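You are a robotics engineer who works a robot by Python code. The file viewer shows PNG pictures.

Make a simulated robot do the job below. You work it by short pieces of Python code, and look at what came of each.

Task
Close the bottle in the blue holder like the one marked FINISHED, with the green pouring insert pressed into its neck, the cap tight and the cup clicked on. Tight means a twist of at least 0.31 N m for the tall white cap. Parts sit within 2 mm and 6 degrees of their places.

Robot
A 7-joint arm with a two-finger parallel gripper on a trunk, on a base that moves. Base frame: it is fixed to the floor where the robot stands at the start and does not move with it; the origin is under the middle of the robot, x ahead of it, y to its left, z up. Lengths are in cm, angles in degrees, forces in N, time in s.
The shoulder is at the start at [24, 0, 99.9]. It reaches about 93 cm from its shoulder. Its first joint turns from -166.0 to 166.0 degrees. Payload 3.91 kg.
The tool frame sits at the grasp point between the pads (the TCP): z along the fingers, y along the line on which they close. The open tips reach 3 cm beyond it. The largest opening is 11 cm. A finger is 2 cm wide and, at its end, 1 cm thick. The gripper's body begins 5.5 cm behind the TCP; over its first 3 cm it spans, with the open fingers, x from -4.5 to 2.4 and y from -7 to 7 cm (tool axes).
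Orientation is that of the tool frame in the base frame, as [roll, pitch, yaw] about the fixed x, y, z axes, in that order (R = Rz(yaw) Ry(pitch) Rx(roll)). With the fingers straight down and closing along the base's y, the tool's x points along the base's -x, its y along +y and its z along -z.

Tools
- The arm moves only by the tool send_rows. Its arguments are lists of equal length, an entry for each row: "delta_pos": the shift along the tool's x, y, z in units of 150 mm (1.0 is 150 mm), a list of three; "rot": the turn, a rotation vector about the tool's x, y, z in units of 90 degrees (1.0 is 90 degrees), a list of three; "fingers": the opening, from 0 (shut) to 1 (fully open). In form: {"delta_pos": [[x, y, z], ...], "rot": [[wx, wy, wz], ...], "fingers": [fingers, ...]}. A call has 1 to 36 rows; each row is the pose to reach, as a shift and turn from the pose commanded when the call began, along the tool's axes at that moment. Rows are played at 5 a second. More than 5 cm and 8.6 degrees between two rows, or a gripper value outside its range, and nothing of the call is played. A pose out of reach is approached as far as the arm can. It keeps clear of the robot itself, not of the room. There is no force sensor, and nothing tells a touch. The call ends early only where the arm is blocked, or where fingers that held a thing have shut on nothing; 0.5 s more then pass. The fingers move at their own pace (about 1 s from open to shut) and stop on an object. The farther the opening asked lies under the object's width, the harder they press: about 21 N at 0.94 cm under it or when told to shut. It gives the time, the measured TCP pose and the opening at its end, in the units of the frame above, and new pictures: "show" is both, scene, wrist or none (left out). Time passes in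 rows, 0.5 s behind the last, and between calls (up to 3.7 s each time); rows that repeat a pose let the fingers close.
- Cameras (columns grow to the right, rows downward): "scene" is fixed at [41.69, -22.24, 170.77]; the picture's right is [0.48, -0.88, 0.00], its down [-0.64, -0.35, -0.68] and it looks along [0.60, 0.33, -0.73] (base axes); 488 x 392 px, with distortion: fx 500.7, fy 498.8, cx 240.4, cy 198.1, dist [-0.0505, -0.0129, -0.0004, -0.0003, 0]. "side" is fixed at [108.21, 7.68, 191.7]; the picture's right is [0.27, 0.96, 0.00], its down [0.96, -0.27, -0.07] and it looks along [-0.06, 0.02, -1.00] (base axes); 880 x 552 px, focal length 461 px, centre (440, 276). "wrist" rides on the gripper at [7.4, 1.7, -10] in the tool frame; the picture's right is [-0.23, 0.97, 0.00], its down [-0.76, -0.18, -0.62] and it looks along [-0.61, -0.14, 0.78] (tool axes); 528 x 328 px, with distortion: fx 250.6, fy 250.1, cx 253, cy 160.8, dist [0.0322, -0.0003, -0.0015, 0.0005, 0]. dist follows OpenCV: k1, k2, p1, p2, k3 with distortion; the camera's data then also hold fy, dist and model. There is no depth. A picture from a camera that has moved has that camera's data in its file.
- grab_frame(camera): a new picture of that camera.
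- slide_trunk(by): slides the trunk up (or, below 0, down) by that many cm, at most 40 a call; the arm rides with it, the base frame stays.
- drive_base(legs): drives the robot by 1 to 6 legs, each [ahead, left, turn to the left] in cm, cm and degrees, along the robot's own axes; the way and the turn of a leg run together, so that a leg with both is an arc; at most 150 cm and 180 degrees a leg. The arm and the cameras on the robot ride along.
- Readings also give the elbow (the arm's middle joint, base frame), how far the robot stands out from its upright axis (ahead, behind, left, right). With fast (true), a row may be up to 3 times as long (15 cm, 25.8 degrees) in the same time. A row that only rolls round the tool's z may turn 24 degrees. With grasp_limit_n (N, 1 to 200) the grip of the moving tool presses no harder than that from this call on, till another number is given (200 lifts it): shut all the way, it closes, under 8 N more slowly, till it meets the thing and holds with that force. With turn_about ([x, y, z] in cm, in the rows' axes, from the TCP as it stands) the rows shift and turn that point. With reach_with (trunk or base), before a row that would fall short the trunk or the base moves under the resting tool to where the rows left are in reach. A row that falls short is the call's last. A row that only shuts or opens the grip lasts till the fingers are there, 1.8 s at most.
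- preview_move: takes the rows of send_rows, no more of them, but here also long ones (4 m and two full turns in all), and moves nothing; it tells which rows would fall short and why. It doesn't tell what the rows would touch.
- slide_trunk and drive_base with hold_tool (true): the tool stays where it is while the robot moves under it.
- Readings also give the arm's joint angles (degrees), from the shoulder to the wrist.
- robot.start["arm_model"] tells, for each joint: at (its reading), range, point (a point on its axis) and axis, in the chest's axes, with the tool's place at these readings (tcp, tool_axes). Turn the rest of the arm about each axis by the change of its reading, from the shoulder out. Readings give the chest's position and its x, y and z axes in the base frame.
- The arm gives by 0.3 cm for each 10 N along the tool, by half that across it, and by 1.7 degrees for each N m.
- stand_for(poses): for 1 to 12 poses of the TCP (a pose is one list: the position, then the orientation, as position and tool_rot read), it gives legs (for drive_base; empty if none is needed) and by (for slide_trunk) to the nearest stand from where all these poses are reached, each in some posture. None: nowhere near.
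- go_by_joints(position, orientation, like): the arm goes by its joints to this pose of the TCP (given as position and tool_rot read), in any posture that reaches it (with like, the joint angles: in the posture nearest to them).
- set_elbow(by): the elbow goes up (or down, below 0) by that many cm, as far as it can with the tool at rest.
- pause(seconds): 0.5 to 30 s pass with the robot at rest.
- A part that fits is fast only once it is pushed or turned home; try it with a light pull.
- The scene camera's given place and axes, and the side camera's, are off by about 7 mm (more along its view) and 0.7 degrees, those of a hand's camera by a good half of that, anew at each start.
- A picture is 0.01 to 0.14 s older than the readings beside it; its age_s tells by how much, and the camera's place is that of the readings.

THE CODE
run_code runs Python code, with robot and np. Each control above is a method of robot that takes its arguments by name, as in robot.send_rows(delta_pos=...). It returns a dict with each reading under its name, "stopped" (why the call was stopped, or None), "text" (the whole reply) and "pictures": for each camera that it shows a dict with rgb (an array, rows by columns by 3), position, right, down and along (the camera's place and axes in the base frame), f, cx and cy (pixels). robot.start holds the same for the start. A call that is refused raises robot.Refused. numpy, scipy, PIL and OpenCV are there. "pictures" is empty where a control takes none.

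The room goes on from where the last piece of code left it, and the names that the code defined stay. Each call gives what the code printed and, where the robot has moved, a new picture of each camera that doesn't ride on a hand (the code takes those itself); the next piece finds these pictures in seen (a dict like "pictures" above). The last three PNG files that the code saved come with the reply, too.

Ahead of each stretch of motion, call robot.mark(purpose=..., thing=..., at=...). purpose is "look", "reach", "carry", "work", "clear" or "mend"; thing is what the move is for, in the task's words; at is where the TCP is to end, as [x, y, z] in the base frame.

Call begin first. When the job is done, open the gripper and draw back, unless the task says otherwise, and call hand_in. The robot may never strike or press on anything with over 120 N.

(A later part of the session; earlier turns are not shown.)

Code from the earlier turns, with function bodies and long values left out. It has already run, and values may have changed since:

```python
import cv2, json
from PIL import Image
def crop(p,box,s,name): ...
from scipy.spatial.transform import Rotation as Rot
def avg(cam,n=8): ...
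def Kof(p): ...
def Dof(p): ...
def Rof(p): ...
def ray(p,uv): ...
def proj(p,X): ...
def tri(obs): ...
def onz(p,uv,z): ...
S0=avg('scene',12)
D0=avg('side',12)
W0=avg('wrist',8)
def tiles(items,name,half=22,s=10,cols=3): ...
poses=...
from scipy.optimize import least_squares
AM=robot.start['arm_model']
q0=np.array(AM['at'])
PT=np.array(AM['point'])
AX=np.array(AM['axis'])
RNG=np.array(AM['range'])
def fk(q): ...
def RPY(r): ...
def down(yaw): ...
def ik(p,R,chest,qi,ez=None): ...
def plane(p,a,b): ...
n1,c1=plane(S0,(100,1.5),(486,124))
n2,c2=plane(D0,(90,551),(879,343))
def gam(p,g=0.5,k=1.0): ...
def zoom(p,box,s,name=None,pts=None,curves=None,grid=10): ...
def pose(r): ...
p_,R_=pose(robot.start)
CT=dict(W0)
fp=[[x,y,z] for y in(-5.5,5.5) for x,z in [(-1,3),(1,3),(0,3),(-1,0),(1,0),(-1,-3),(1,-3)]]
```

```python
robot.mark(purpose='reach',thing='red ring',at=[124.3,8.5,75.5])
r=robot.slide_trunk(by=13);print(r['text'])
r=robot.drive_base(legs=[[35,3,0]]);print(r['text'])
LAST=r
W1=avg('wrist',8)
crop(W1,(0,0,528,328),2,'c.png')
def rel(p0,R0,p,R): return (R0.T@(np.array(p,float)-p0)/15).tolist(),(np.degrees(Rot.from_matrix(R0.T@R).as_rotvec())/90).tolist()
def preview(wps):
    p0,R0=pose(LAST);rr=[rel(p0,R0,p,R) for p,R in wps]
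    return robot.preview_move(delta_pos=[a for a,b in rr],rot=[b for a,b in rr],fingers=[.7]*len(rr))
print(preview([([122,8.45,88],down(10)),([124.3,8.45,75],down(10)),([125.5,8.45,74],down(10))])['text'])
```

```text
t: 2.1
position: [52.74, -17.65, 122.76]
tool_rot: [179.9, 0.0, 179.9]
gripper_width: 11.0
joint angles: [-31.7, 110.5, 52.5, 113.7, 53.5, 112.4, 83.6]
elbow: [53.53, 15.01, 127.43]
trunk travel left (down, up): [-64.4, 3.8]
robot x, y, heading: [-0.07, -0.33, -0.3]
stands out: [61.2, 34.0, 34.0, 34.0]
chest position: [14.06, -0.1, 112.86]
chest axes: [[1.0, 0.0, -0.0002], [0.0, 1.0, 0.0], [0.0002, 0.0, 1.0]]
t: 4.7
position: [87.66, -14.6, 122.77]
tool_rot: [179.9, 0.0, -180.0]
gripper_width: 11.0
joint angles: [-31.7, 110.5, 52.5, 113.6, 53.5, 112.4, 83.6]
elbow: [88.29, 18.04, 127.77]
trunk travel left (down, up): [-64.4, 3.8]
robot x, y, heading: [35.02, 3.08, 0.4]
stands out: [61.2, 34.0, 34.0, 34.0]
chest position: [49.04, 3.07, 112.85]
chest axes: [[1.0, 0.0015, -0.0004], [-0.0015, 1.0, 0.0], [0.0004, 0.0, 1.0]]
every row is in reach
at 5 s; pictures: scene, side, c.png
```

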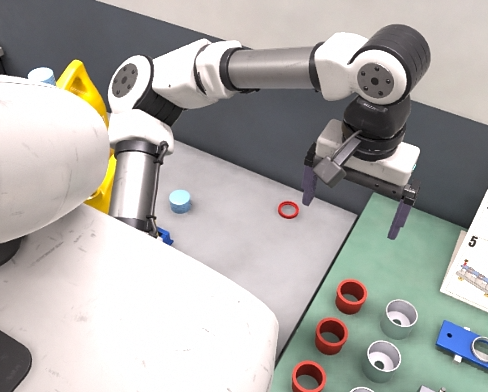

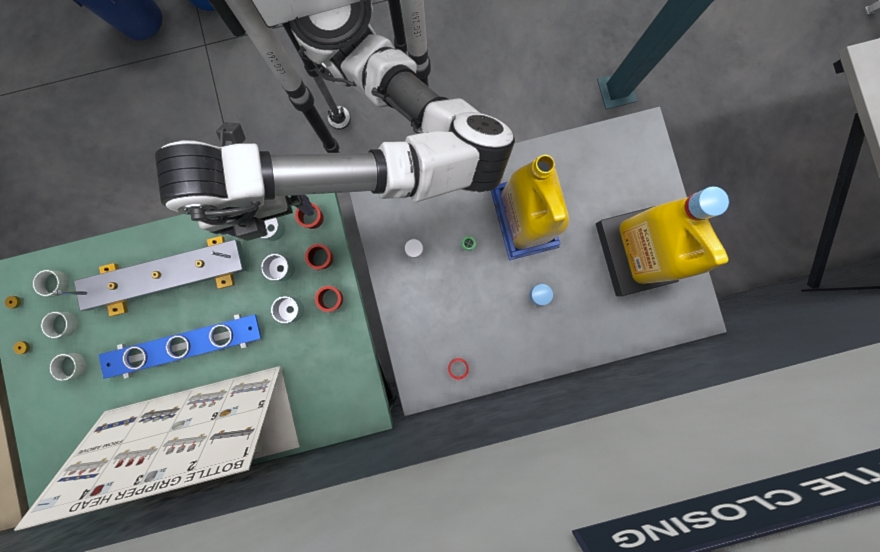

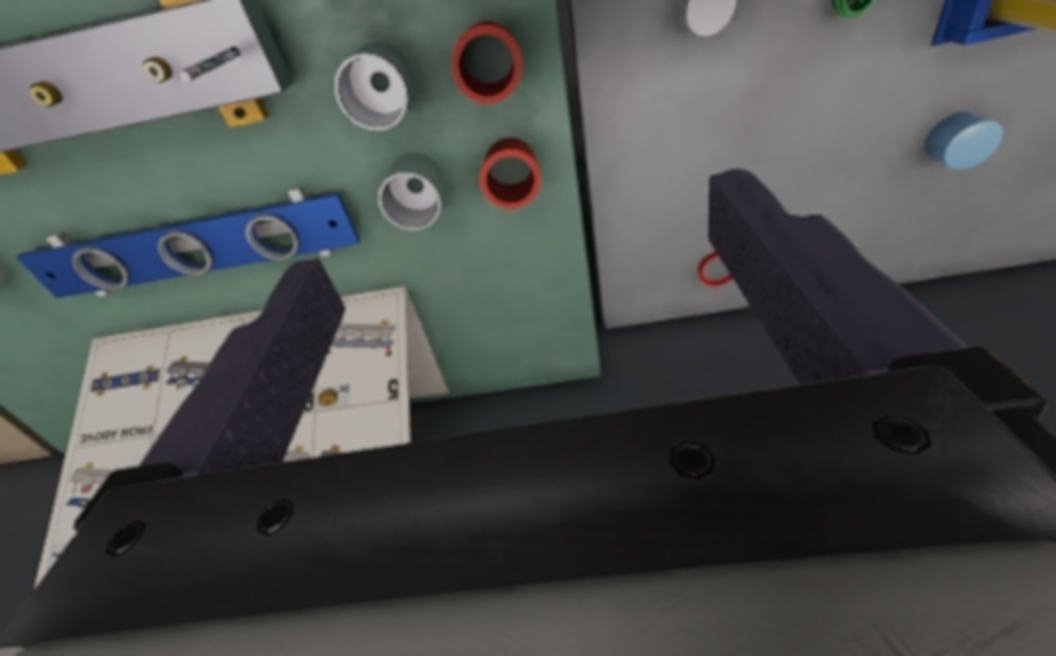

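```python
from scipy.interpolate import PchipInterpolator
CMD=dict(p=np.array([87.68,-14.58,122.77]),yaw=0.0,g=1.0)
LOG=[]; VIEWS={'W0':W0,'W1':W1}
W0['r']=robot.start; W1['r']=LAST
def brief(r): print('t',r['t'],'pos',r['position'],'rot',r['tool_rot'],'w',r['gripper_width'],'q',r['joint angles'],'elbow',r['elbow'],'chest',r['chest position'],'stopped',r['stopped'])
def play(rows,**kw):
    """rows: (x,y,z,yaw,g) absolute"""
    global LAST
    p0,R0=CMD['p'],down(CMD['yaw'])
    dp=[(R0.T@(np.array(w[:3])-p0)/15).tolist() for w in rows]
    rot=[[0,0,-(w[3]-CMD['yaw'])/90] for w in rows]
    r=robot.send_rows(delta_pos=dp,rot=rot,fingers=[float(np.clip(w[4],0,1)) for w in rows],**kw)
    CMD.update(p=np.array(rows[-1][:3],float),yaw=float(rows[-1][3]),g=float(rows[-1][4])); LAST=r
    LOG.append((dict(CMD),r)); brief(r)
    p,R=pose(r);print('  cmd',CMD['p'],round(CMD['yaw'],2),'err',p-CMD['p'],np.degrees(Rot.from_matrix(R@down(CMD['yaw']).T).as_rotvec()))
    if r['stopped']: print(r['text'])
    return r
def path(wps,v=4.0,w=7.5,acc=0.34):
    W=np.array([[*CMD['p'],CMD['yaw'],CMD['g']]]+[list(a) for a in wps],float)
    seg=lambda d:np.maximum(np.linalg.norm(d[:,:3],axis=1)/v,abs(d[:,3])/w)
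    s=np.r_[0,np.cumsum(seg(np.diff(W,axis=0))+1e-6)]
    F=PchipInterpolator(s,W)(np.linspace(0,s[-1],600)); L=np.r_[0,np.cumsum(seg(np.diff(F,axis=0))+1e-9)]
    n=1
    while True:
        st=np.array([min(1,acc*(i+1),acc*(n-i)) for i in range(n)])
        if st.sum()>=L[-1]: break
        n+=1
    u=np.cumsum(st)/st.sum()*L[-1]
    return np.array([np.interp(u,L,F[:,k]) for k in range(5)]).T
def go(wps,v=4.0,w=7.5,**kw):
    rows=path(wps,v,w); assert len(rows)<=36,len(rows)
    return play(rows.tolist(),**kw)
def shot(name,n=6):
    p=avg('wrist',n);p['r']=LAST;p['cmd']=dict(CMD);VIEWS[name]=p;return p
robot.mark(purpose='reach',thing='red ring',at=[124.3,8.5,75.5])
go([(115,4,95,8,.72)]);shot('rA')
if not LAST['stopped']:
    go([(124.0,8.3,81.5,10,.72)]);shot('rB')
crop(VIEWS['rA'],(0,0,528,328),2,'a.png');crop(VIEWS['rB'],(0,0,528,328),2,'b.png')
```

```text
t 7.9 pos [114.9, 3.86, 95.04] rot [179.9, -0.2, -172.1] w 7.92 q [-45.6, 92.9, 89.2, 89.5, 87.1, 91.1, 128.3] elbow [86.74, 26.55, 114.71] chest [49.04, 3.07, 112.84] stopped None
  cmd [115.   4.  95.] 8.0 err [-0.1  -0.14  0.04] [ 0.07  0.21 -0.1 ]
t 9.7 pos [123.94, 8.25, 81.41] rot [-180.0, 0.1, -170.0] w 7.92 q [-34.4, 82.6, 96.3, 59.2, 93.2, 80.7, 144.7] elbow [90.31, 20.68, 108.04] chest [49.05, 3.07, 112.84] stopped None
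  cmd [124.    8.3  81.5] 10.0 err [-0.06 -0.05 -0.09] [ 0.02 -0.1  -0.  ]
at 10 s; pictures: scene, side, a.png, b.png
```

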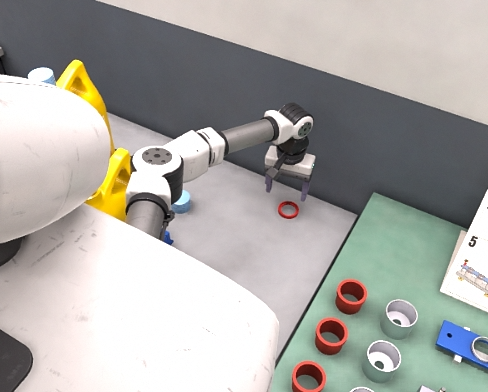

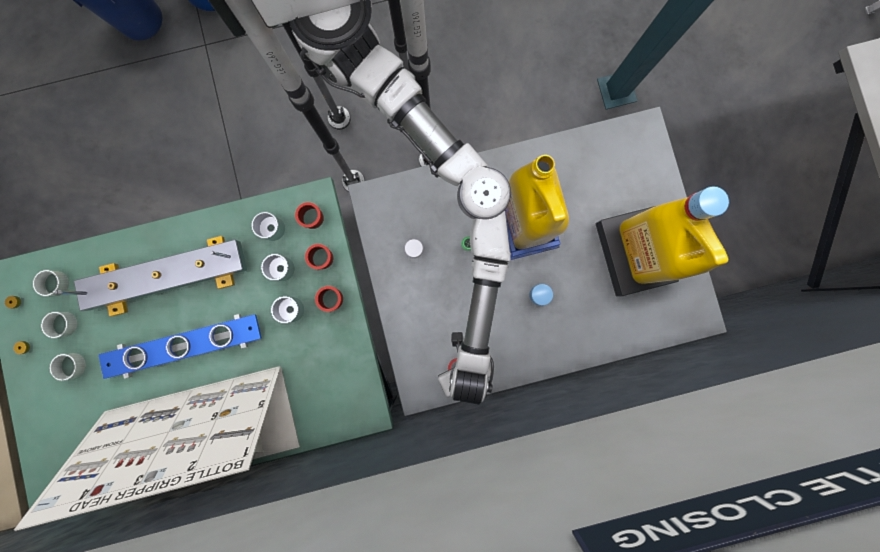

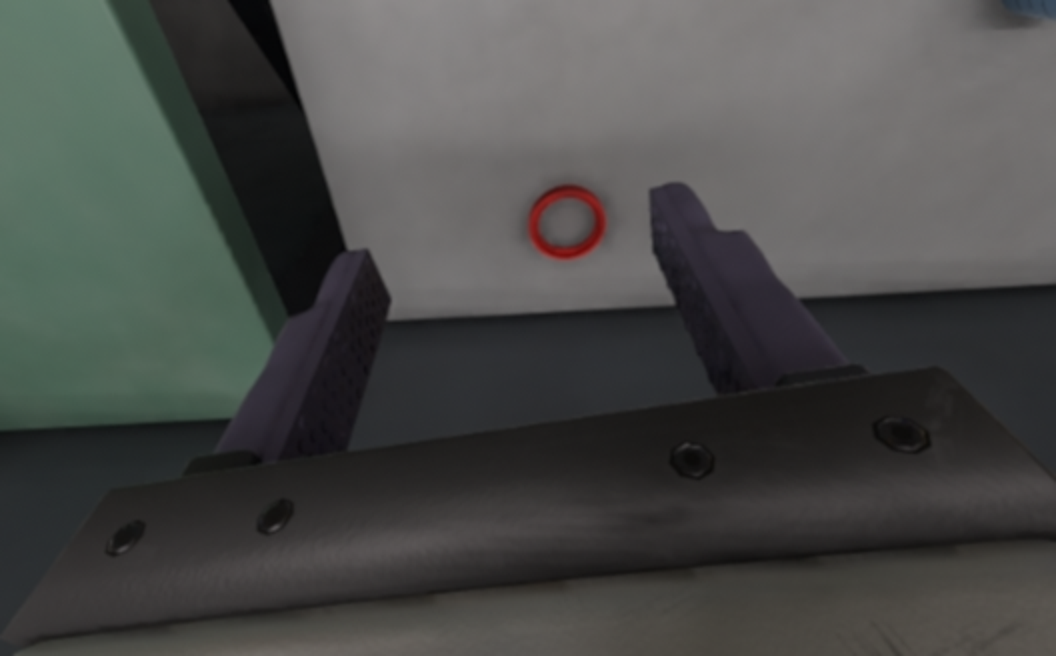

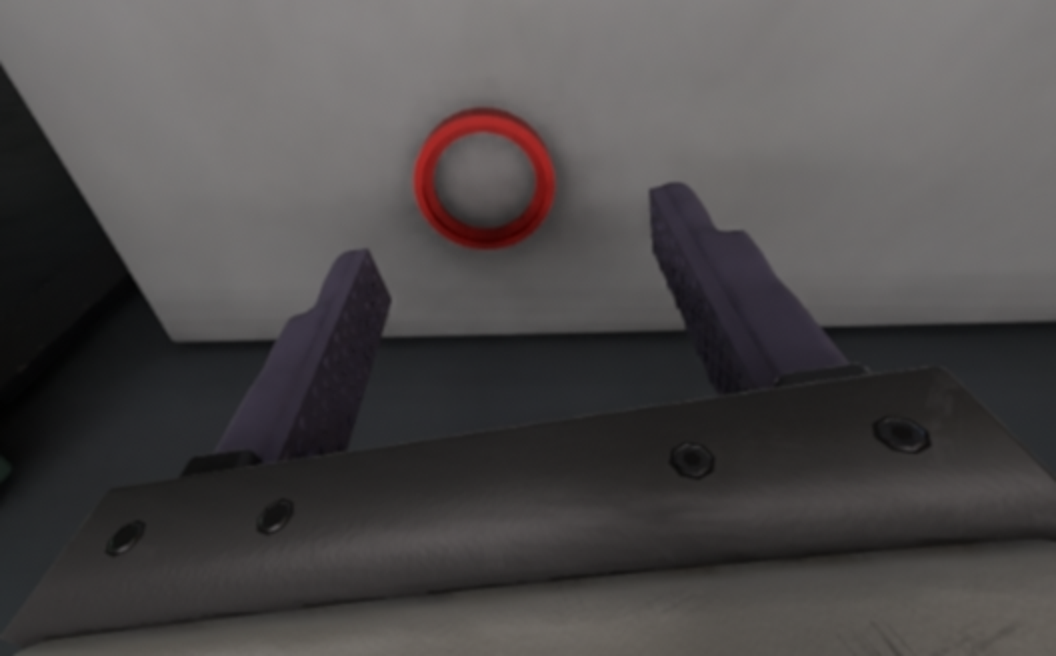

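```python
from scipy.ndimage import map_coordinates, gaussian_filter1d
for k,v in VIEWS.items():
    p_,R_=pose(v['r']);print(k,R_.T@(v['position']-p_),(Rof(v)@R_).round(4).tolist())
RC0=Rot.from_matrix(np.array([Rof(v)@pose(v['r'])[1] for v in VIEWS.values()])).mean().as_matrix()
PC0=np.mean([pose(v['r'])[1].T@(v['position']-pose(v['r'])[0]) for v in VIEWS.values()],0)
print(PC0,RC0)
zoom(gam(VIEWS['rB'],.6,1.3),(195,45,290,135),10,'a.png');
zoom(gam(VIEWS['rA'],.55,1.3),(130,85,380,235),5,'b.png');
```

```text
W0 [ 7.46  1.61 -9.94] [[-0.2261, 0.9742, 0.0026], [-0.7623, -0.1752, -0.6231], [-0.6064, -0.1429, 0.7822]]
W1 [ 7.3   1.76 -9.98] [[-0.2262, 0.9741, 0.0031], [-0.7619, -0.1749, -0.6236], [-0.6069, -0.1435, 0.7818]]
rA [  7.48   1.85 -10.01] [[-0.2252, 0.9744, -0.0007], [-0.7627, -0.1767, -0.6222], [-0.6064, -0.1395, 0.7829]]
rB [  7.33   1.8  -10.16] [[-0.2277, 0.9737, 0.0007], [-0.7614, -0.1777, -0.6235], [-0.6069, -0.1426, 0.7819]]
[  7.39   1.76 -10.02] [[-0.23  0.97  0.  ]
 [-0.76 -0.18 -0.62]
 [-0.61 -0.14  0.78]]
at 10 s; pictures: a.png, b.png
```

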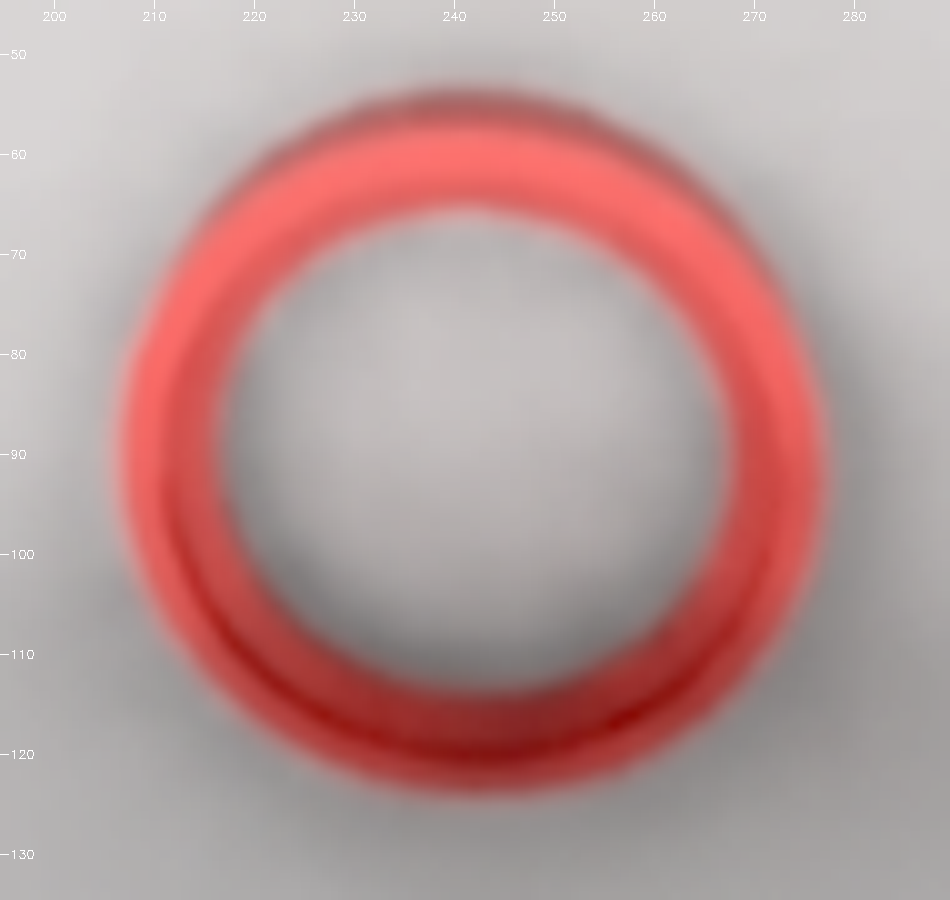

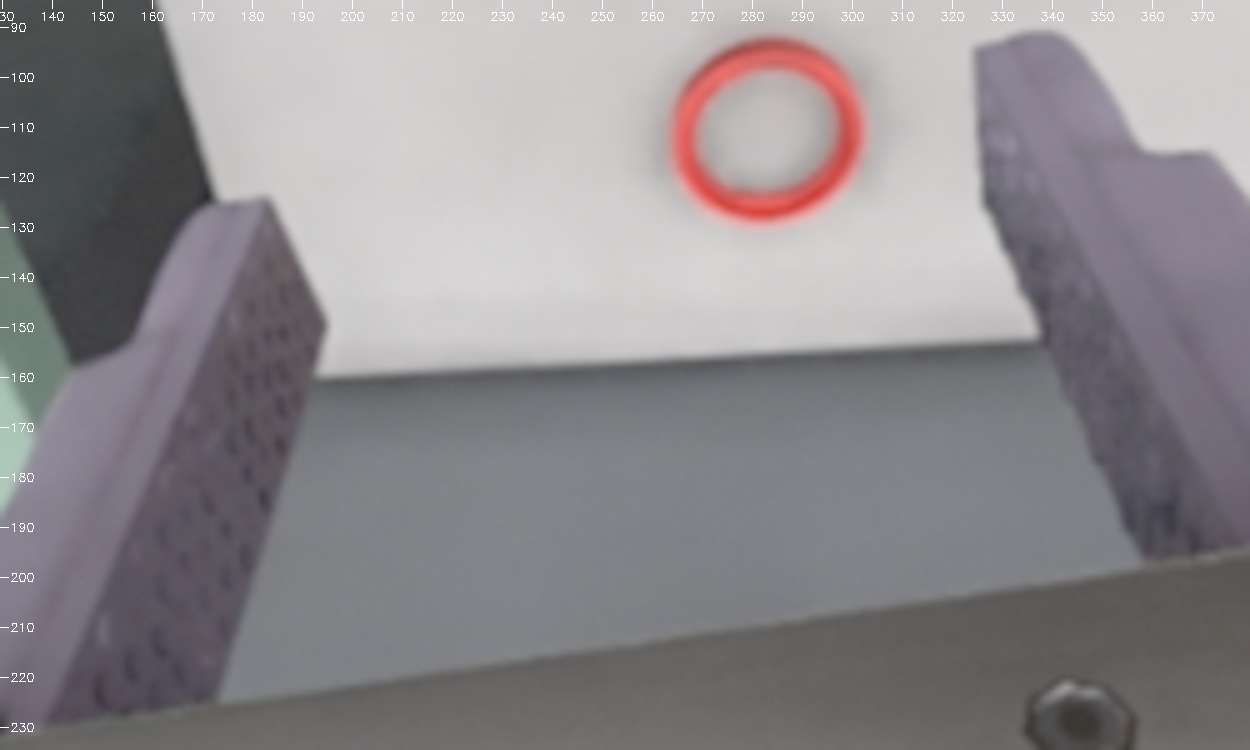

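```python
for k in ['rA','rB']:
    v=VIEWS[k];Rc=down(v['cmd']['yaw']);print(k,Rc.T@(v['position']-v['cmd']['p']),(Rof(v)@Rc).round(4).tolist())
def camT(h):
    c=dict(VIEWS['W0']);R=RC0@Rot.from_rotvec(np.radians(h[3:6])).as_matrix().T
    c.update(position=PC0+h[:3],right=R[0],down=R[1],along=R[2]);return c
COR=[(7.92,1,-1,(183.4,123.6)),(7.92,-1,-1,(195.3,149.3)),(7.92,1,1,(324.4,93.8)),(7.92,-1,1,(326.3,125)),
(11,1,-1,(159,127.5)),(11,-1,-1,(172.3,153.3)),(11,1,1,(354.3,87)),(11,-1,1,(353.8,119.3))]
EDG=[(7.92,-1,-1,(173.3,225)),(7.92,1,-1,(138,229)),(7.92,-1,1,(358,196)),(7.92,1,1,(378,195)),(11,-1,-1,(141.2,230)),(11,1,-1,(99,236)),(11,-1,1,(400.2,192)),(11,1,1,(434,185))]
def fres(h):
    c=camT(h);r=[];dy,hw=h[6],h[7]
    for w,sx,sy,uv in COR: r+=list((proj(c,[sx*hw,sy*(w/2+dy),3])[0]-uv)/.4)
    for w,sx,sy,uv in EDG:
        a,b=proj(c,[[sx*hw,sy*(w/2+dy),0],[sx*hw,sy*(w/2+dy),-3]]);t=(b-a)/np.linalg.norm(b-a);d=uv-a;r.append((t[0]*d[1]-t[1]*d[0])/(.5 if sx<0 else 1.2))
    return np.r_[r,h[:3]/.4,h[3:6]/.4,dy/.1,(hw-1)/.05]
s=least_squares(fres,np.r_[np.zeros(7),1]);H=s.x;print(H,s.fun,np.sqrt(np.diag(np.linalg.inv(s.jac.T@s.jac))))
```

```text
rA [  7.56   1.72 -10.08] [[-0.2269, 0.974, -0.0016], [-0.7645, -0.1791, -0.6192], [-0.6034, -0.1392, 0.7853]]
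rB [  7.42   1.76 -10.06] [[-0.2277, 0.9737, 0.0003], [-0.7603, -0.1777, -0.6248], [-0.6083, -0.1426, 0.7808]]
[-0.08 -0.24  0.28 -0.14 -0.24 -0.31  0.07  0.97] [ 0.16 -1.49  0.89  0.31  0.43 -0.32 -0.68 -1.08 -0.6   1.26  1.    1.1   0.74  0.66 -0.66 -0.13 -0.78  0.42  0.13  0.72 -0.28 -0.62 -0.32 -0.64 -0.2  -0.59
  0.69 -0.36 -0.61 -0.77  0.67 -0.55] [0.06 0.04 0.1  0.12 0.18 0.13 0.04 0.01]
at 10 s; pictures: none, as the robot has not moved
```

```python
def toolpose(v):
    R1=Rof(v).T@RC0; R1=Rot.from_matrix(R1).as_matrix(); p1=v['position']-R1@PC0
    p2,R2=pose(v['r'])
    return (p1+p2)/2,Rot.from_matrix(np.array([R1,R2])).mean().as_matrix()
def camW(v,h=None,tp=None):
    c=camT(H if h is None else h);p,R=tp if tp is not None else toolpose(v);o=dict(v)
    o.update(position=p+R@c['position'],right=R@c['right'],down=R@c['down'],along=R@c['along']);return o
def circ(x,y,z,r,a):
    a=np.radians(np.asarray(a,float));return np.c_[x+r*np.cos(a),y+r*np.sin(a),np.full(len(a),z)]
def edges(c,img,x,y,z,r,a,sign,span=2.5):
    """subpixel edge points along outward normals; sign=+1: img rises outward, -1 falls, 0 any"""
    a=np.asarray(a,float);u=proj(c,circ(x,y,z,r,a));t=proj(c,circ(x,y,z,r,a+.5))-proj(c,circ(x,y,z,r,a-.5))
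    n=np.c_[t[:,1],-t[:,0]];n/=np.linalg.norm(n,axis=1)[:,None]
    n*=np.sign(np.sum(n*(u-proj(c,[x,y,z])),1))[:,None]
    ss=np.arange(-span-2,span+2.01,.1);out=[];ok=[]
    for ui,ni in zip(u,n):
        q=ui+ss[:,None]*ni;g=gaussian_filter1d(map_coordinates(img,[q[:,1],q[:,0]],order=1,mode='nearest'),6,order=1)
        g=abs(g) if sign==0 else g*sign
        g=g[20:-20];i=np.argmax(g);out.append(ui+ss[i+20]*ni);ok.append(0<i<len(g)-1)
    return np.array(out)[np.array(ok)]
def cres(c,uv,x,y,z,r):
    n=cv2.undistortPoints(uv[:,None,:].astype(float),Kof(c),Dof(c))[:,0];d=np.c_[n,np.ones(len(n))]@Rof(c)
    k=(z-c['position'][2])/d[:,2];X=c['position']+d*k[:,None]
    return (np.hypot(X[:,0]-x,X[:,1]-y)-r)*c['f']/k
red=lambda v:v['f32'][...,0]-v['f32'][...,1]
Gc=lambda v:v['f32'][...,1]
shot('rB2');print(VIEWS['rB2']['position'],VIEWS['rB']['position'],Rof(VIEWS['rB2']).tolist(),Rof(VIEWS['rB']).tolist())
cA,cB=camW(VIEWS['rA']),camW(VIEWS['rB'])
X,e=tri([(cA,(283,110.6)),(cB,(242,89.5))]);print(X,e)
m=np.array([X[0],X[1],X[2]+.5,X[2]-.5,2.75])
for it in range(4):
    E=[]
    for c in (cA,cB):
        az=np.degrees(np.arctan2(m[1]-c['position'][1],m[0]-c['position'][0]))
        E.append((c,2,edges(c,Gc(c),m[0],m[1],m[2],m[4],az+np.arange(-85,86,5),1)))
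        E.append((c,3,edges(c,Gc(c),m[0],m[1],m[3],m[4],az+np.arange(125,236,5),1)))
    E.append((cB,2,edges(cB,cB['f32'][...,0],m[0],m[1],m[2],m[4],az+np.arange(150,211,5),-1,1.5)))
    s=least_squares(lambda m:np.concatenate([cres(c,uv,m[0],m[1],m[k],m[4]) for c,k,uv in E]),m,loss='soft_l1',f_scale=.3);m=s.x
print(m,s.fun.std());RING=m.copy()
A=np.arange(0,360,4)
zoom(gam(cB,.6,1.3),(195,45,290,135),8,'a.png',curves=[proj(cB,circ(m[0],m[1],m[2],m[4],A)),proj(cB,circ(m[0],m[1],m[3],m[4],A)),proj(cB,circ(m[0],m[1],m[3],2.05,A))]);
zoom(gam(cA,.6,1.3),(255,85,310,135),12,'b.png',curves=[proj(cA,circ(m[0],m[1],m[2],m[4],A)),proj(cA,circ(m[0],m[1],m[3],m[4],A))]);
c1=camW(W1)
print('corner',tri([(c1,(302.5,163.8)),(cB,(86,170.5))]))
```

```text
[116.39   8.75  91.56] [116.39   8.75  91.56] [[0.0552, 0.9985, -0.0003], [0.7796, -0.043, 0.6248], [0.6238, -0.0348, -0.7808]] [[0.0552, 0.9985, -0.0003], [0.7796, -0.043, 0.6248], [0.6238, -0.0348, -0.7808]]
[124.3    7.33  72.63] [np.float64(0.026569532631078745), np.float64(0.02656953263109588)]
Traceback (most recent call last):
  File "code11", line 39, in <module>
    s=least_squares(lambda m:np.concatenate([cres(c,uv,m[0],m[1],m[k],m[4]) for c,k,uv in E]),m,loss='soft_l1',f_scale=.3);m=s.x
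  File "code11", line 39, in <lambda>
    s=least_squares(lambda m:np.concatenate([cres(c,uv,m[0],m[1],m[k],m[4]) for c,k,uv in E]),m,loss='soft_l1',f_scale=.3);m=s.x
                                             ~~~~^^^^^^^^^^^^^^^^^^^^^^^^^^
  File "code11", line 23, in cres
    n=cv2.undistortPoints(uv[:,None,:].astype(float),Kof(c),Dof(c))[:,0];d=np.c_[n,np.ones(len(n))]@Rof(c)
      ~~~~~~~~~~~~~~~~~~~^^^^^^^^^^^^^^^^^^^^^^^^^^^^^^^^^^^^^^^^^^
cv2.error: OpenCV(4.12.0) /io/opencv/modules/calib3d/src/undistort.dispatch.cpp:347: error: (-215:Assertion failed) CV_IS_MAT(_src) && CV_IS_MAT(_dst) && (_src->rows == 1 || _src->cols == 1) && (_dst->rows == 1 || _dst->cols == 1) && _src->cols + _src->rows - 1 == _dst->rows + _dst->cols - 1 && (CV_MAT_TYPE(_src->type) == CV_32FC2 || CV_MAT_TYPE(_src->type) == CV_64FC2) && (CV_MAT_TYPE(_dst->type) == CV_32FC2 || CV_MAT_TYPE(_dst->type) == CV_64FC2) in function 'cvUndistortPointsInternal'
at 10 s; pictures: none, as the robot has not moved
```

```python
_cres=cres
def cres(c,uv,x,y,z,r):
    return np.zeros(0) if len(uv)==0 else _cres(c,uv,x,y,z,r)
m=np.array([X[0],X[1],X[2]+.5,X[2]-.5,2.75])
for it in range(5):
    E=[]
    for c in (cA,cB):
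        az=np.degrees(np.arctan2(m[1]-c['position'][1],m[0]-c['position'][0]))
        E.append((c,2,edges(c,Gc(c),m[0],m[1],m[2],m[4],az+np.arange(-85,86,5),1)))
        E.append((c,3,edges(c,Gc(c),m[0],m[1],m[3],m[4],az+np.arange(125,236,5),1)))
    E.append((cB,2,edges(cB,cB['f32'][...,0],m[0],m[1],m[2],m[4],az+np.arange(150,211,5),-1,1.5)))
    s=least_squares(lambda m:np.concatenate([cres(c,uv,m[0],m[1],m[k],m[4]) for c,k,uv in E]),m,loss='soft_l1',f_scale=.3);m=s.x
print(m,s.fun.std(),[len(e[2]) for e in E]);RING=m.copy()
A=np.arange(0,360,4)
zoom(gam(cB,.6,1.3),(195,45,290,135),8,'a.png',curves=[proj(cB,circ(m[0],m[1],m[2],m[4],A)),proj(cB,circ(m[0],m[1],m[3],m[4],A)),proj(cB,circ(m[0],m[1],m[3],2.05,A))]);
zoom(gam(cA,.6,1.3),(255,85,310,135),12,'b.png',curves=[proj(cA,circ(m[0],m[1],m[2],m[4],A)),proj(cA,circ(m[0],m[1],m[3],m[4],A))]);
c1=camW(W1)
print('corner',tri([(c1,(302.5,163.8)),(cB,(86,170.5))]))
```

```text
[124.58   7.28  72.81  71.87   2.69] 0.4300679185971142 [35, 23, 35, 23, 13]
corner (array([132.28,  -8.87,  72.12]), [np.float64(0.016255778265464566), np.float64(0.01625577826544538)])
at 10 s; pictures: a.png, b.png
```

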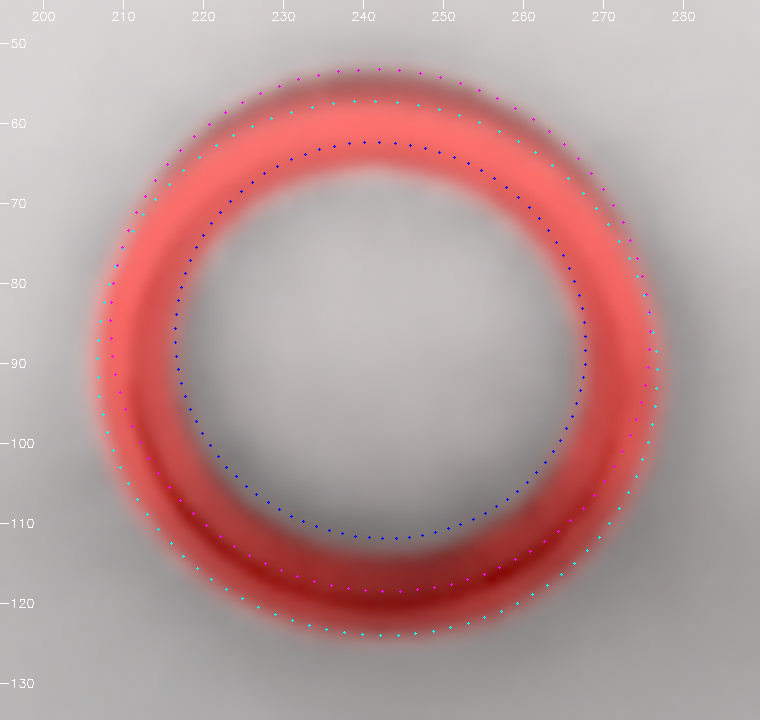

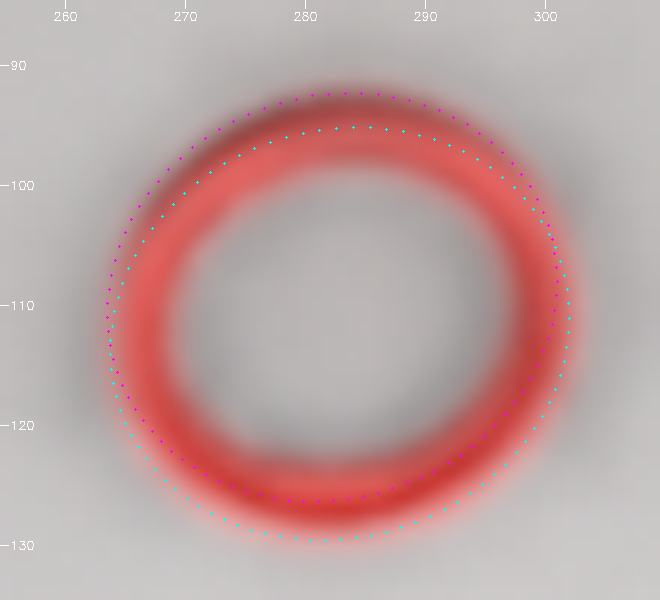

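```python
robot.mark(purpose='reach',thing='red ring',at=[124.5,7.3,75.3])
go([(124.45,7.4,78,10,.64),(124.55,7.33,75.35,10,.6)],v=3);v=shot('rC')
cC=camW(v)
m=RING.copy()
def fitring(cs,m):
    for it in range(5):
        E=[]
        for c in cs:
            az=np.degrees(np.arctan2(m[1]-c['position'][1],m[0]-c['position'][0]))
            E.append((c,2,edges(c,Gc(c),m[0],m[1],m[2],m[4],az+np.arange(-60,61,5),1)))
            E.append((c,3,edges(c,Gc(c),m[0],m[1],m[3],m[4],az+np.arange(125,236,5),1)))
            if c is not cA: E.append((c,2,edges(c,c['f32'][...,0],m[0],m[1],m[2],m[4],az+np.arange(140,221,5),-1,2)))
        s=least_squares(lambda m:np.concatenate([cres(c,uv,m[0],m[1],m[k],m[4]) for c,k,uv in E]),m,loss='soft_l1',f_scale=.3);m=s.x
    print(m,s.fun.std());return m
fitring([cA,cB,cC],m);m=fitring([cB,cC],m)
zoom(gam(cC,.6,1.3),(170,70,350,200),6,'a.png',curves=[proj(cC,circ(m[0],m[1],m[2],m[4],A)),proj(cC,circ(m[0],m[1],m[3],m[4],A))]);
print(toolpose(v)[0])
```

```text
t 11.0 pos [124.5, 7.39, 75.21] rot [179.9, 0.0, -170.1] w 6.59 q [-30.3, 77.7, 98.2, 51.8, 94.7, 76.1, 147.2] elbow [91.1, 17.76, 104.73] chest [49.06, 3.07, 112.84] stopped None
  cmd [124.55   7.33  75.35] 10.0 err [-0.05  0.06 -0.14] [ 0.1   0.02 -0.1 ]
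[124.48   7.3   73.04  72.11   2.66] 0.3995414908050665
[124.49   7.3   73.04  72.13   2.67] 0.15320524347297768
[124.48   7.37  75.32]
at 11 s; pictures: scene, side, a.png
```

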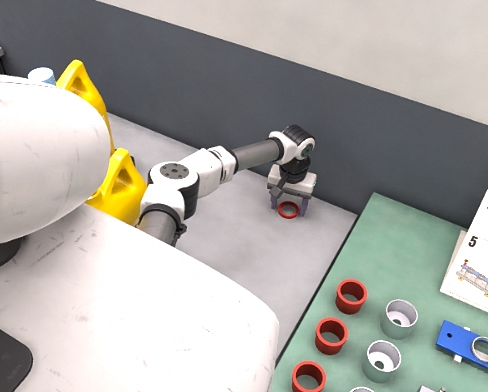

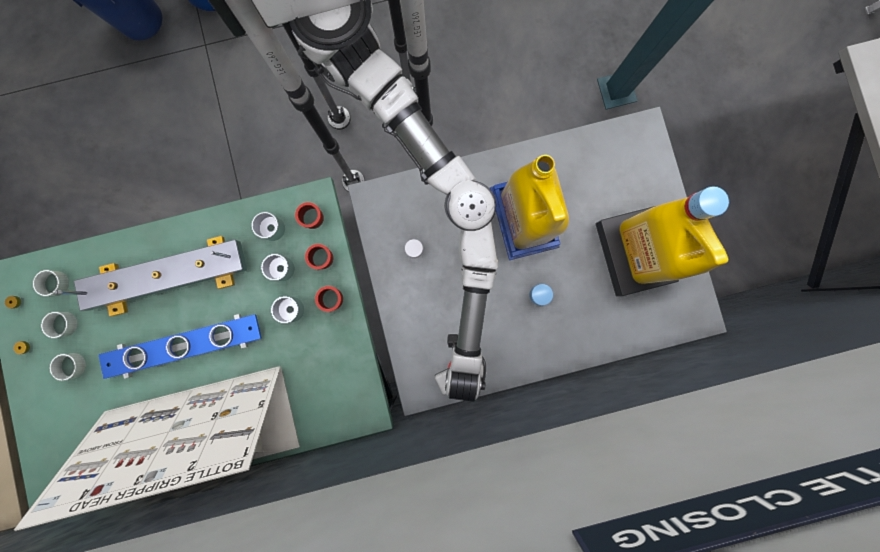

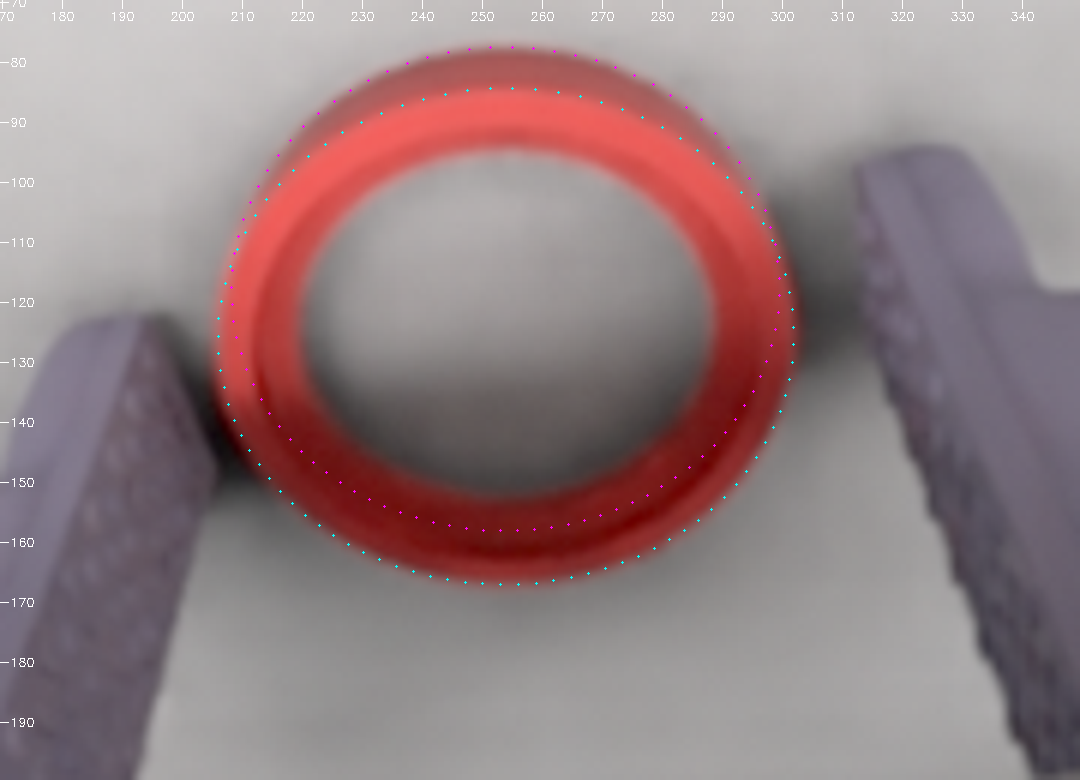

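```python
def grip(g,**kw): return play([[*CMD['p'],CMD['yaw'],g]],**kw)
grip(0);v=shot('rD')
crop(gam(v,.7,1.2),(0,0,528,328),2,'a.png')
BOT=np.array([[x,35+y,z] for x,y,z in [(84.5,0,103),(88.5,0,103),(86.5,-2,103),(86.5,2,103),(92,0,101),(95,-1,103),(98,-1,103.5),(98,1,103.5)]]+[[x,35+y,z] for x in (84,88,92,96,99.5) for y in (-4.3,4.3) for z in (80,87,94)])
def segd(P,a,b):
    t=np.clip((P-a)@(b-a)/((b-a)@(b-a)),0,1);return np.linalg.norm(P-a-t[:,None]*(b-a),axis=1).min()
def sim(wps,q=None,step=2,**kw):
    q=np.array(LAST['joint angles']) if q is None else q;ch=np.array(LAST['chest position']);rows=path(wps,**kw)
    for i,w in enumerate(rows):
        q,e,el=ik(w[:3],down(w[3]),ch,q);pp=fk(q)[2]+ch
        if i%step==0 or i==len(rows)-1: print(w.round(1),q.round(0),round(e,2),el.round(0),'clear',round(min(segd(BOT,pp[1],pp[3]),segd(BOT,pp[3],pp[5])),1))
    return q
sim([(123.5,7.5,83,10,0),(112,11,108,15,0),(96,27,118,25,0),(86.6,34.8,113,30,0)])
```

```text
t 12.3 pos [124.49, 7.4, 75.25] rot [179.9, 0.0, -170.1] w 5.29 q [-30.3, 77.8, 98.2, 51.9, 94.8, 76.1, 147.1] elbow [90.82, 17.64, 105.17] chest [49.05, 3.07, 112.84] stopped None
  cmd [124.55   7.33  75.35] 10.0 err [-0.06  0.07 -0.1 ] [ 0.1   0.02 -0.1 ]
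[124.4   7.3  76.7  10.    0. ] [-31.  79.  98.  54.  94.  77. 146.] 0.0 [ 91.  18. 105.] clear 15.5
[123.5   7.5  83.2  10.    0. ] [-35.  84.  96.  63.  93.  82. 142.] 0.0 [ 90.  21. 109.] clear 13.9
[121.4   8.   90.7  10.6   0. ] [-40.  90.  93.  72.  89.  88. 138.] 0.0 [ 89.  24. 113.] clear 13.6
[118.4   8.8  97.9  11.8   0. ] [-45.  95.  88.  80.  85.  93. 134.] 0.0 [ 87.  26. 116.] clear 15.0
[114.6  10.  104.6  13.7   0. ] [-51. 100.  83.  86.  80.  98. 130.] 0.0 [ 84.  28. 120.] clear 17.6
[109.8  12.4 110.3  16.2   0. ] [-59. 104.  77.  93.  75. 102. 126.] 0.0 [ 80.  31. 123.] clear 20.5
[105.1  17.1 114.3  19.2   0. ] [-68. 106.  72.  97.  71. 105. 127.] 0.0 [ 75.  34. 124.] clear 23.2
[100.3  22.6 117.1  22.4   0. ] [-78. 107.  67. 100.  68. 109. 129.] 0.0 [ 69.  36. 125.] clear 25.9
[ 94.8  28.1 117.9  25.7   0. ] [-89. 105.  63. 103.  68. 112. 132.] 0.0 [ 63.  37. 124.] clear 27.9
[ 89.2  32.7 115.2  28.7   0. ] [-99. 100.  62. 108.  70. 112. 136.] 0.0 [ 57.  38. 121.] clear 27.8
[ 86.6  34.8 113.   30.    0. ] [-104.   98.   63.  111.   72.  112.  138.] 0.0 [ 54.  38. 119.] clear 27.2
at 12 s; pictures: scene, side, a.png
```

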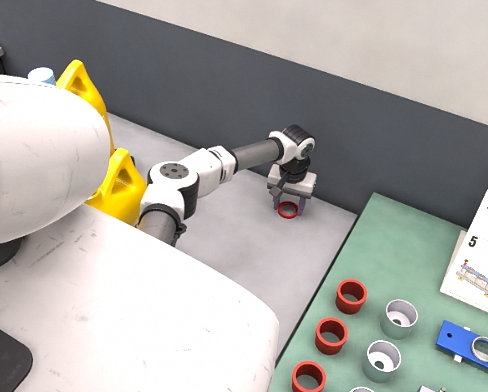

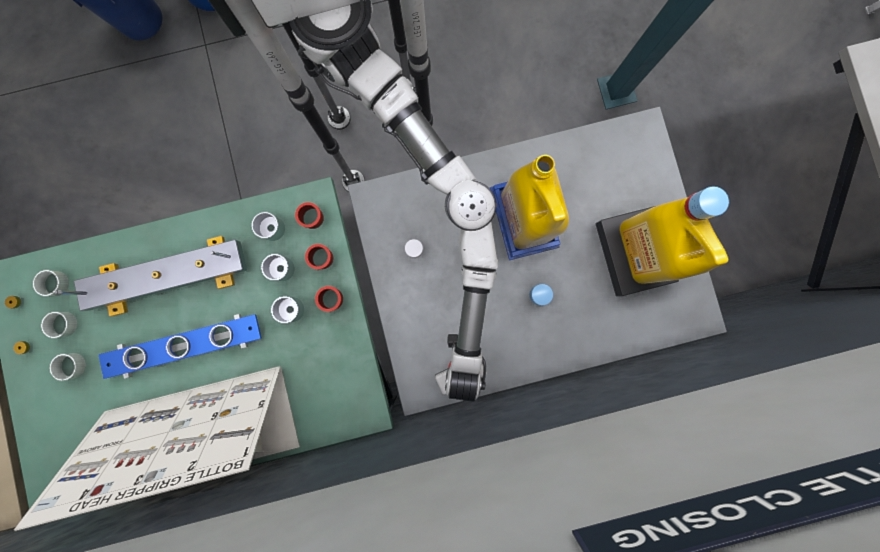

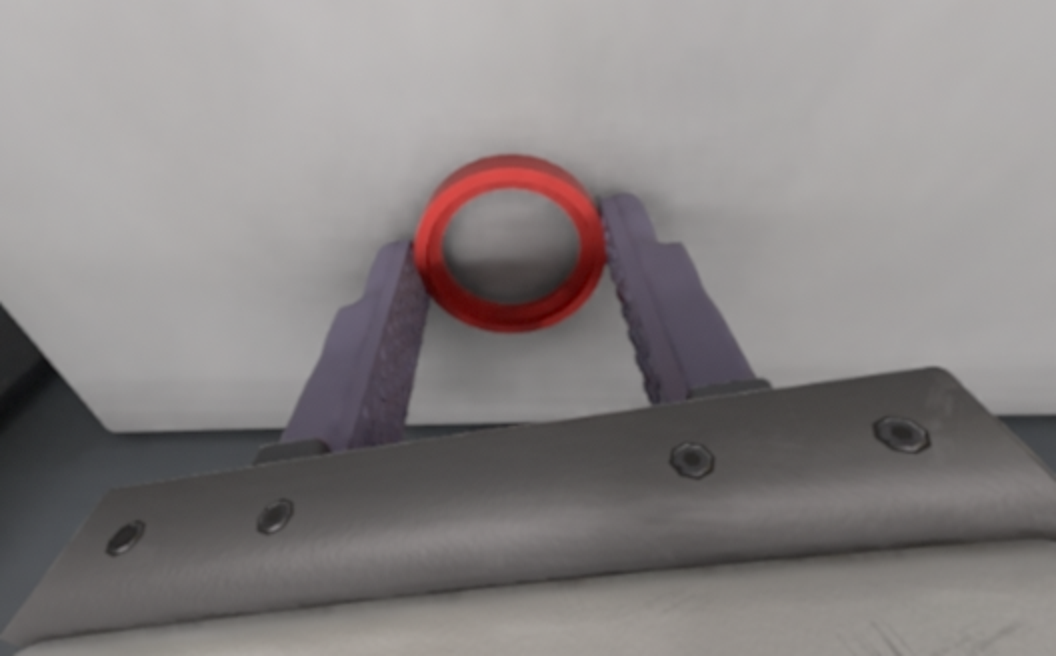

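```python
robot.mark(purpose='carry',thing='red ring',at=[86.6,34.8,103.8])
go([(123.5,7.5,83,10,0),(112,11,107,15,0),(97,25,116,25,0),(86.6,34.8,114,30,0)]);v=shot('nA')
crop(gam(v,.8,1.1),(0,0,528,328),2,'a.png')
```

```text
t 16.9 pos [86.65, 34.86, 113.95] rot [-179.8, 0.0, -149.9] w 5.29 q [-107.8, 108.0, 69.2, 109.3, 65.5, 102.5, 142.4] elbow [51.64, 36.13, 125.16] chest [49.05, 3.08, 112.89] stopped None
  cmd [ 86.6  34.8 114. ] 30.0 err [ 0.05  0.06 -0.05] [-0.17 -0.1   0.1 ]
at 17 s; pictures: scene, side, a.png
```

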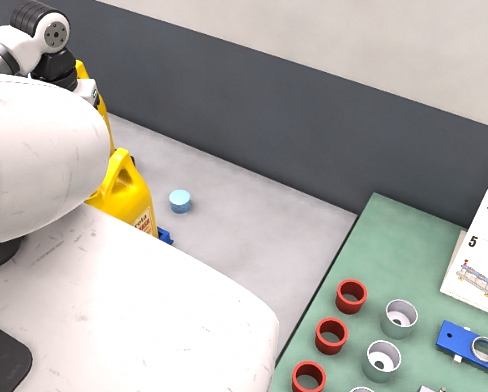

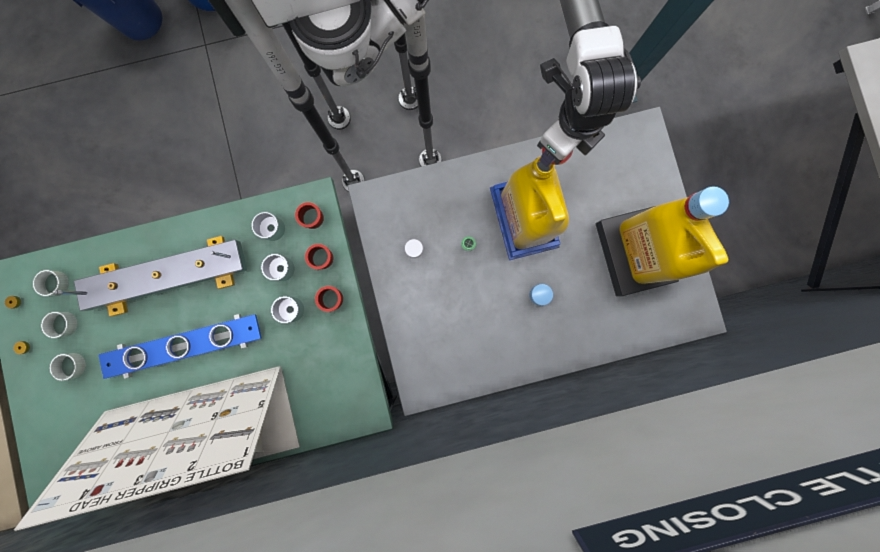

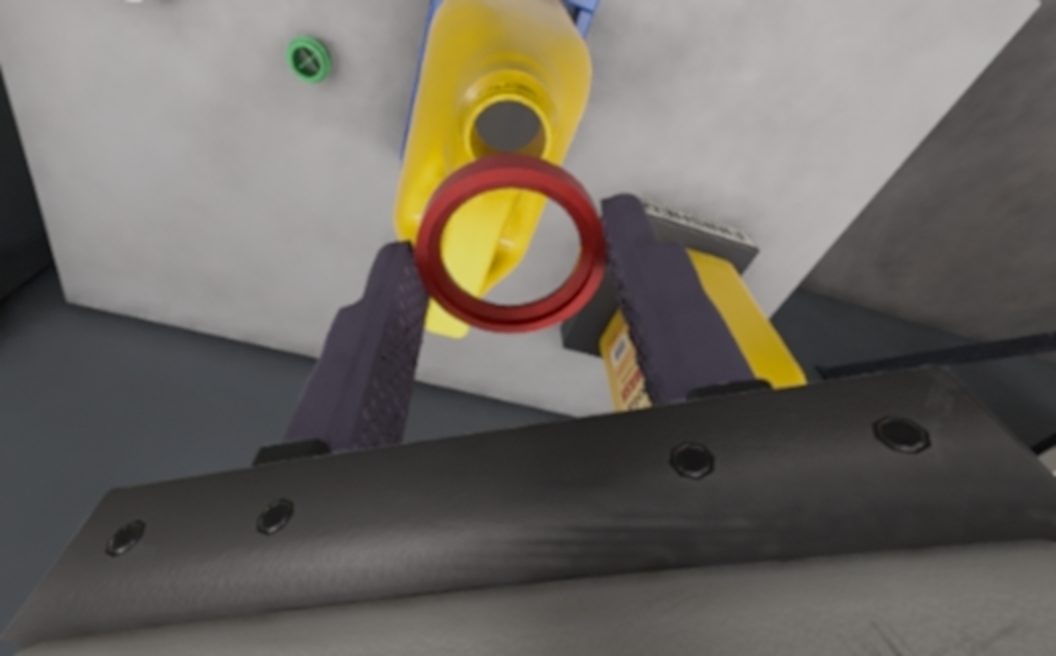

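```python
nA=camW(VIEWS['nA'])
print('corner',tri([(c1,(302.5,163.8)),(cB,(86,170.5)),(nA,(33,150))]))
print('ins',tri([(nA,(154,30)),(D0,(468.3,242.6))]),onz(nA,(154,30),74.5))
print(onz(nA,(254,67),102.7))
zoom(nA,(220,22,290,92),14,'a.png');
zoom(nA,(135,10,175,50),20,'b.png');
```

```text
corner (array([132.34,  -8.85,  72.03]), [np.float64(0.032984720830281374), np.float64(0.0770261161782219), np.float64(0.09010766215596211)])
ins (array([94.32, 19.03, 74.64]), [np.float64(0.08166973117569111), np.float64(0.08166973117569179)]) [94.31 18.92 74.5 ]
[ 86.2   34.72 102.7 ]
at 17 s; pictures: a.png, b.png
```

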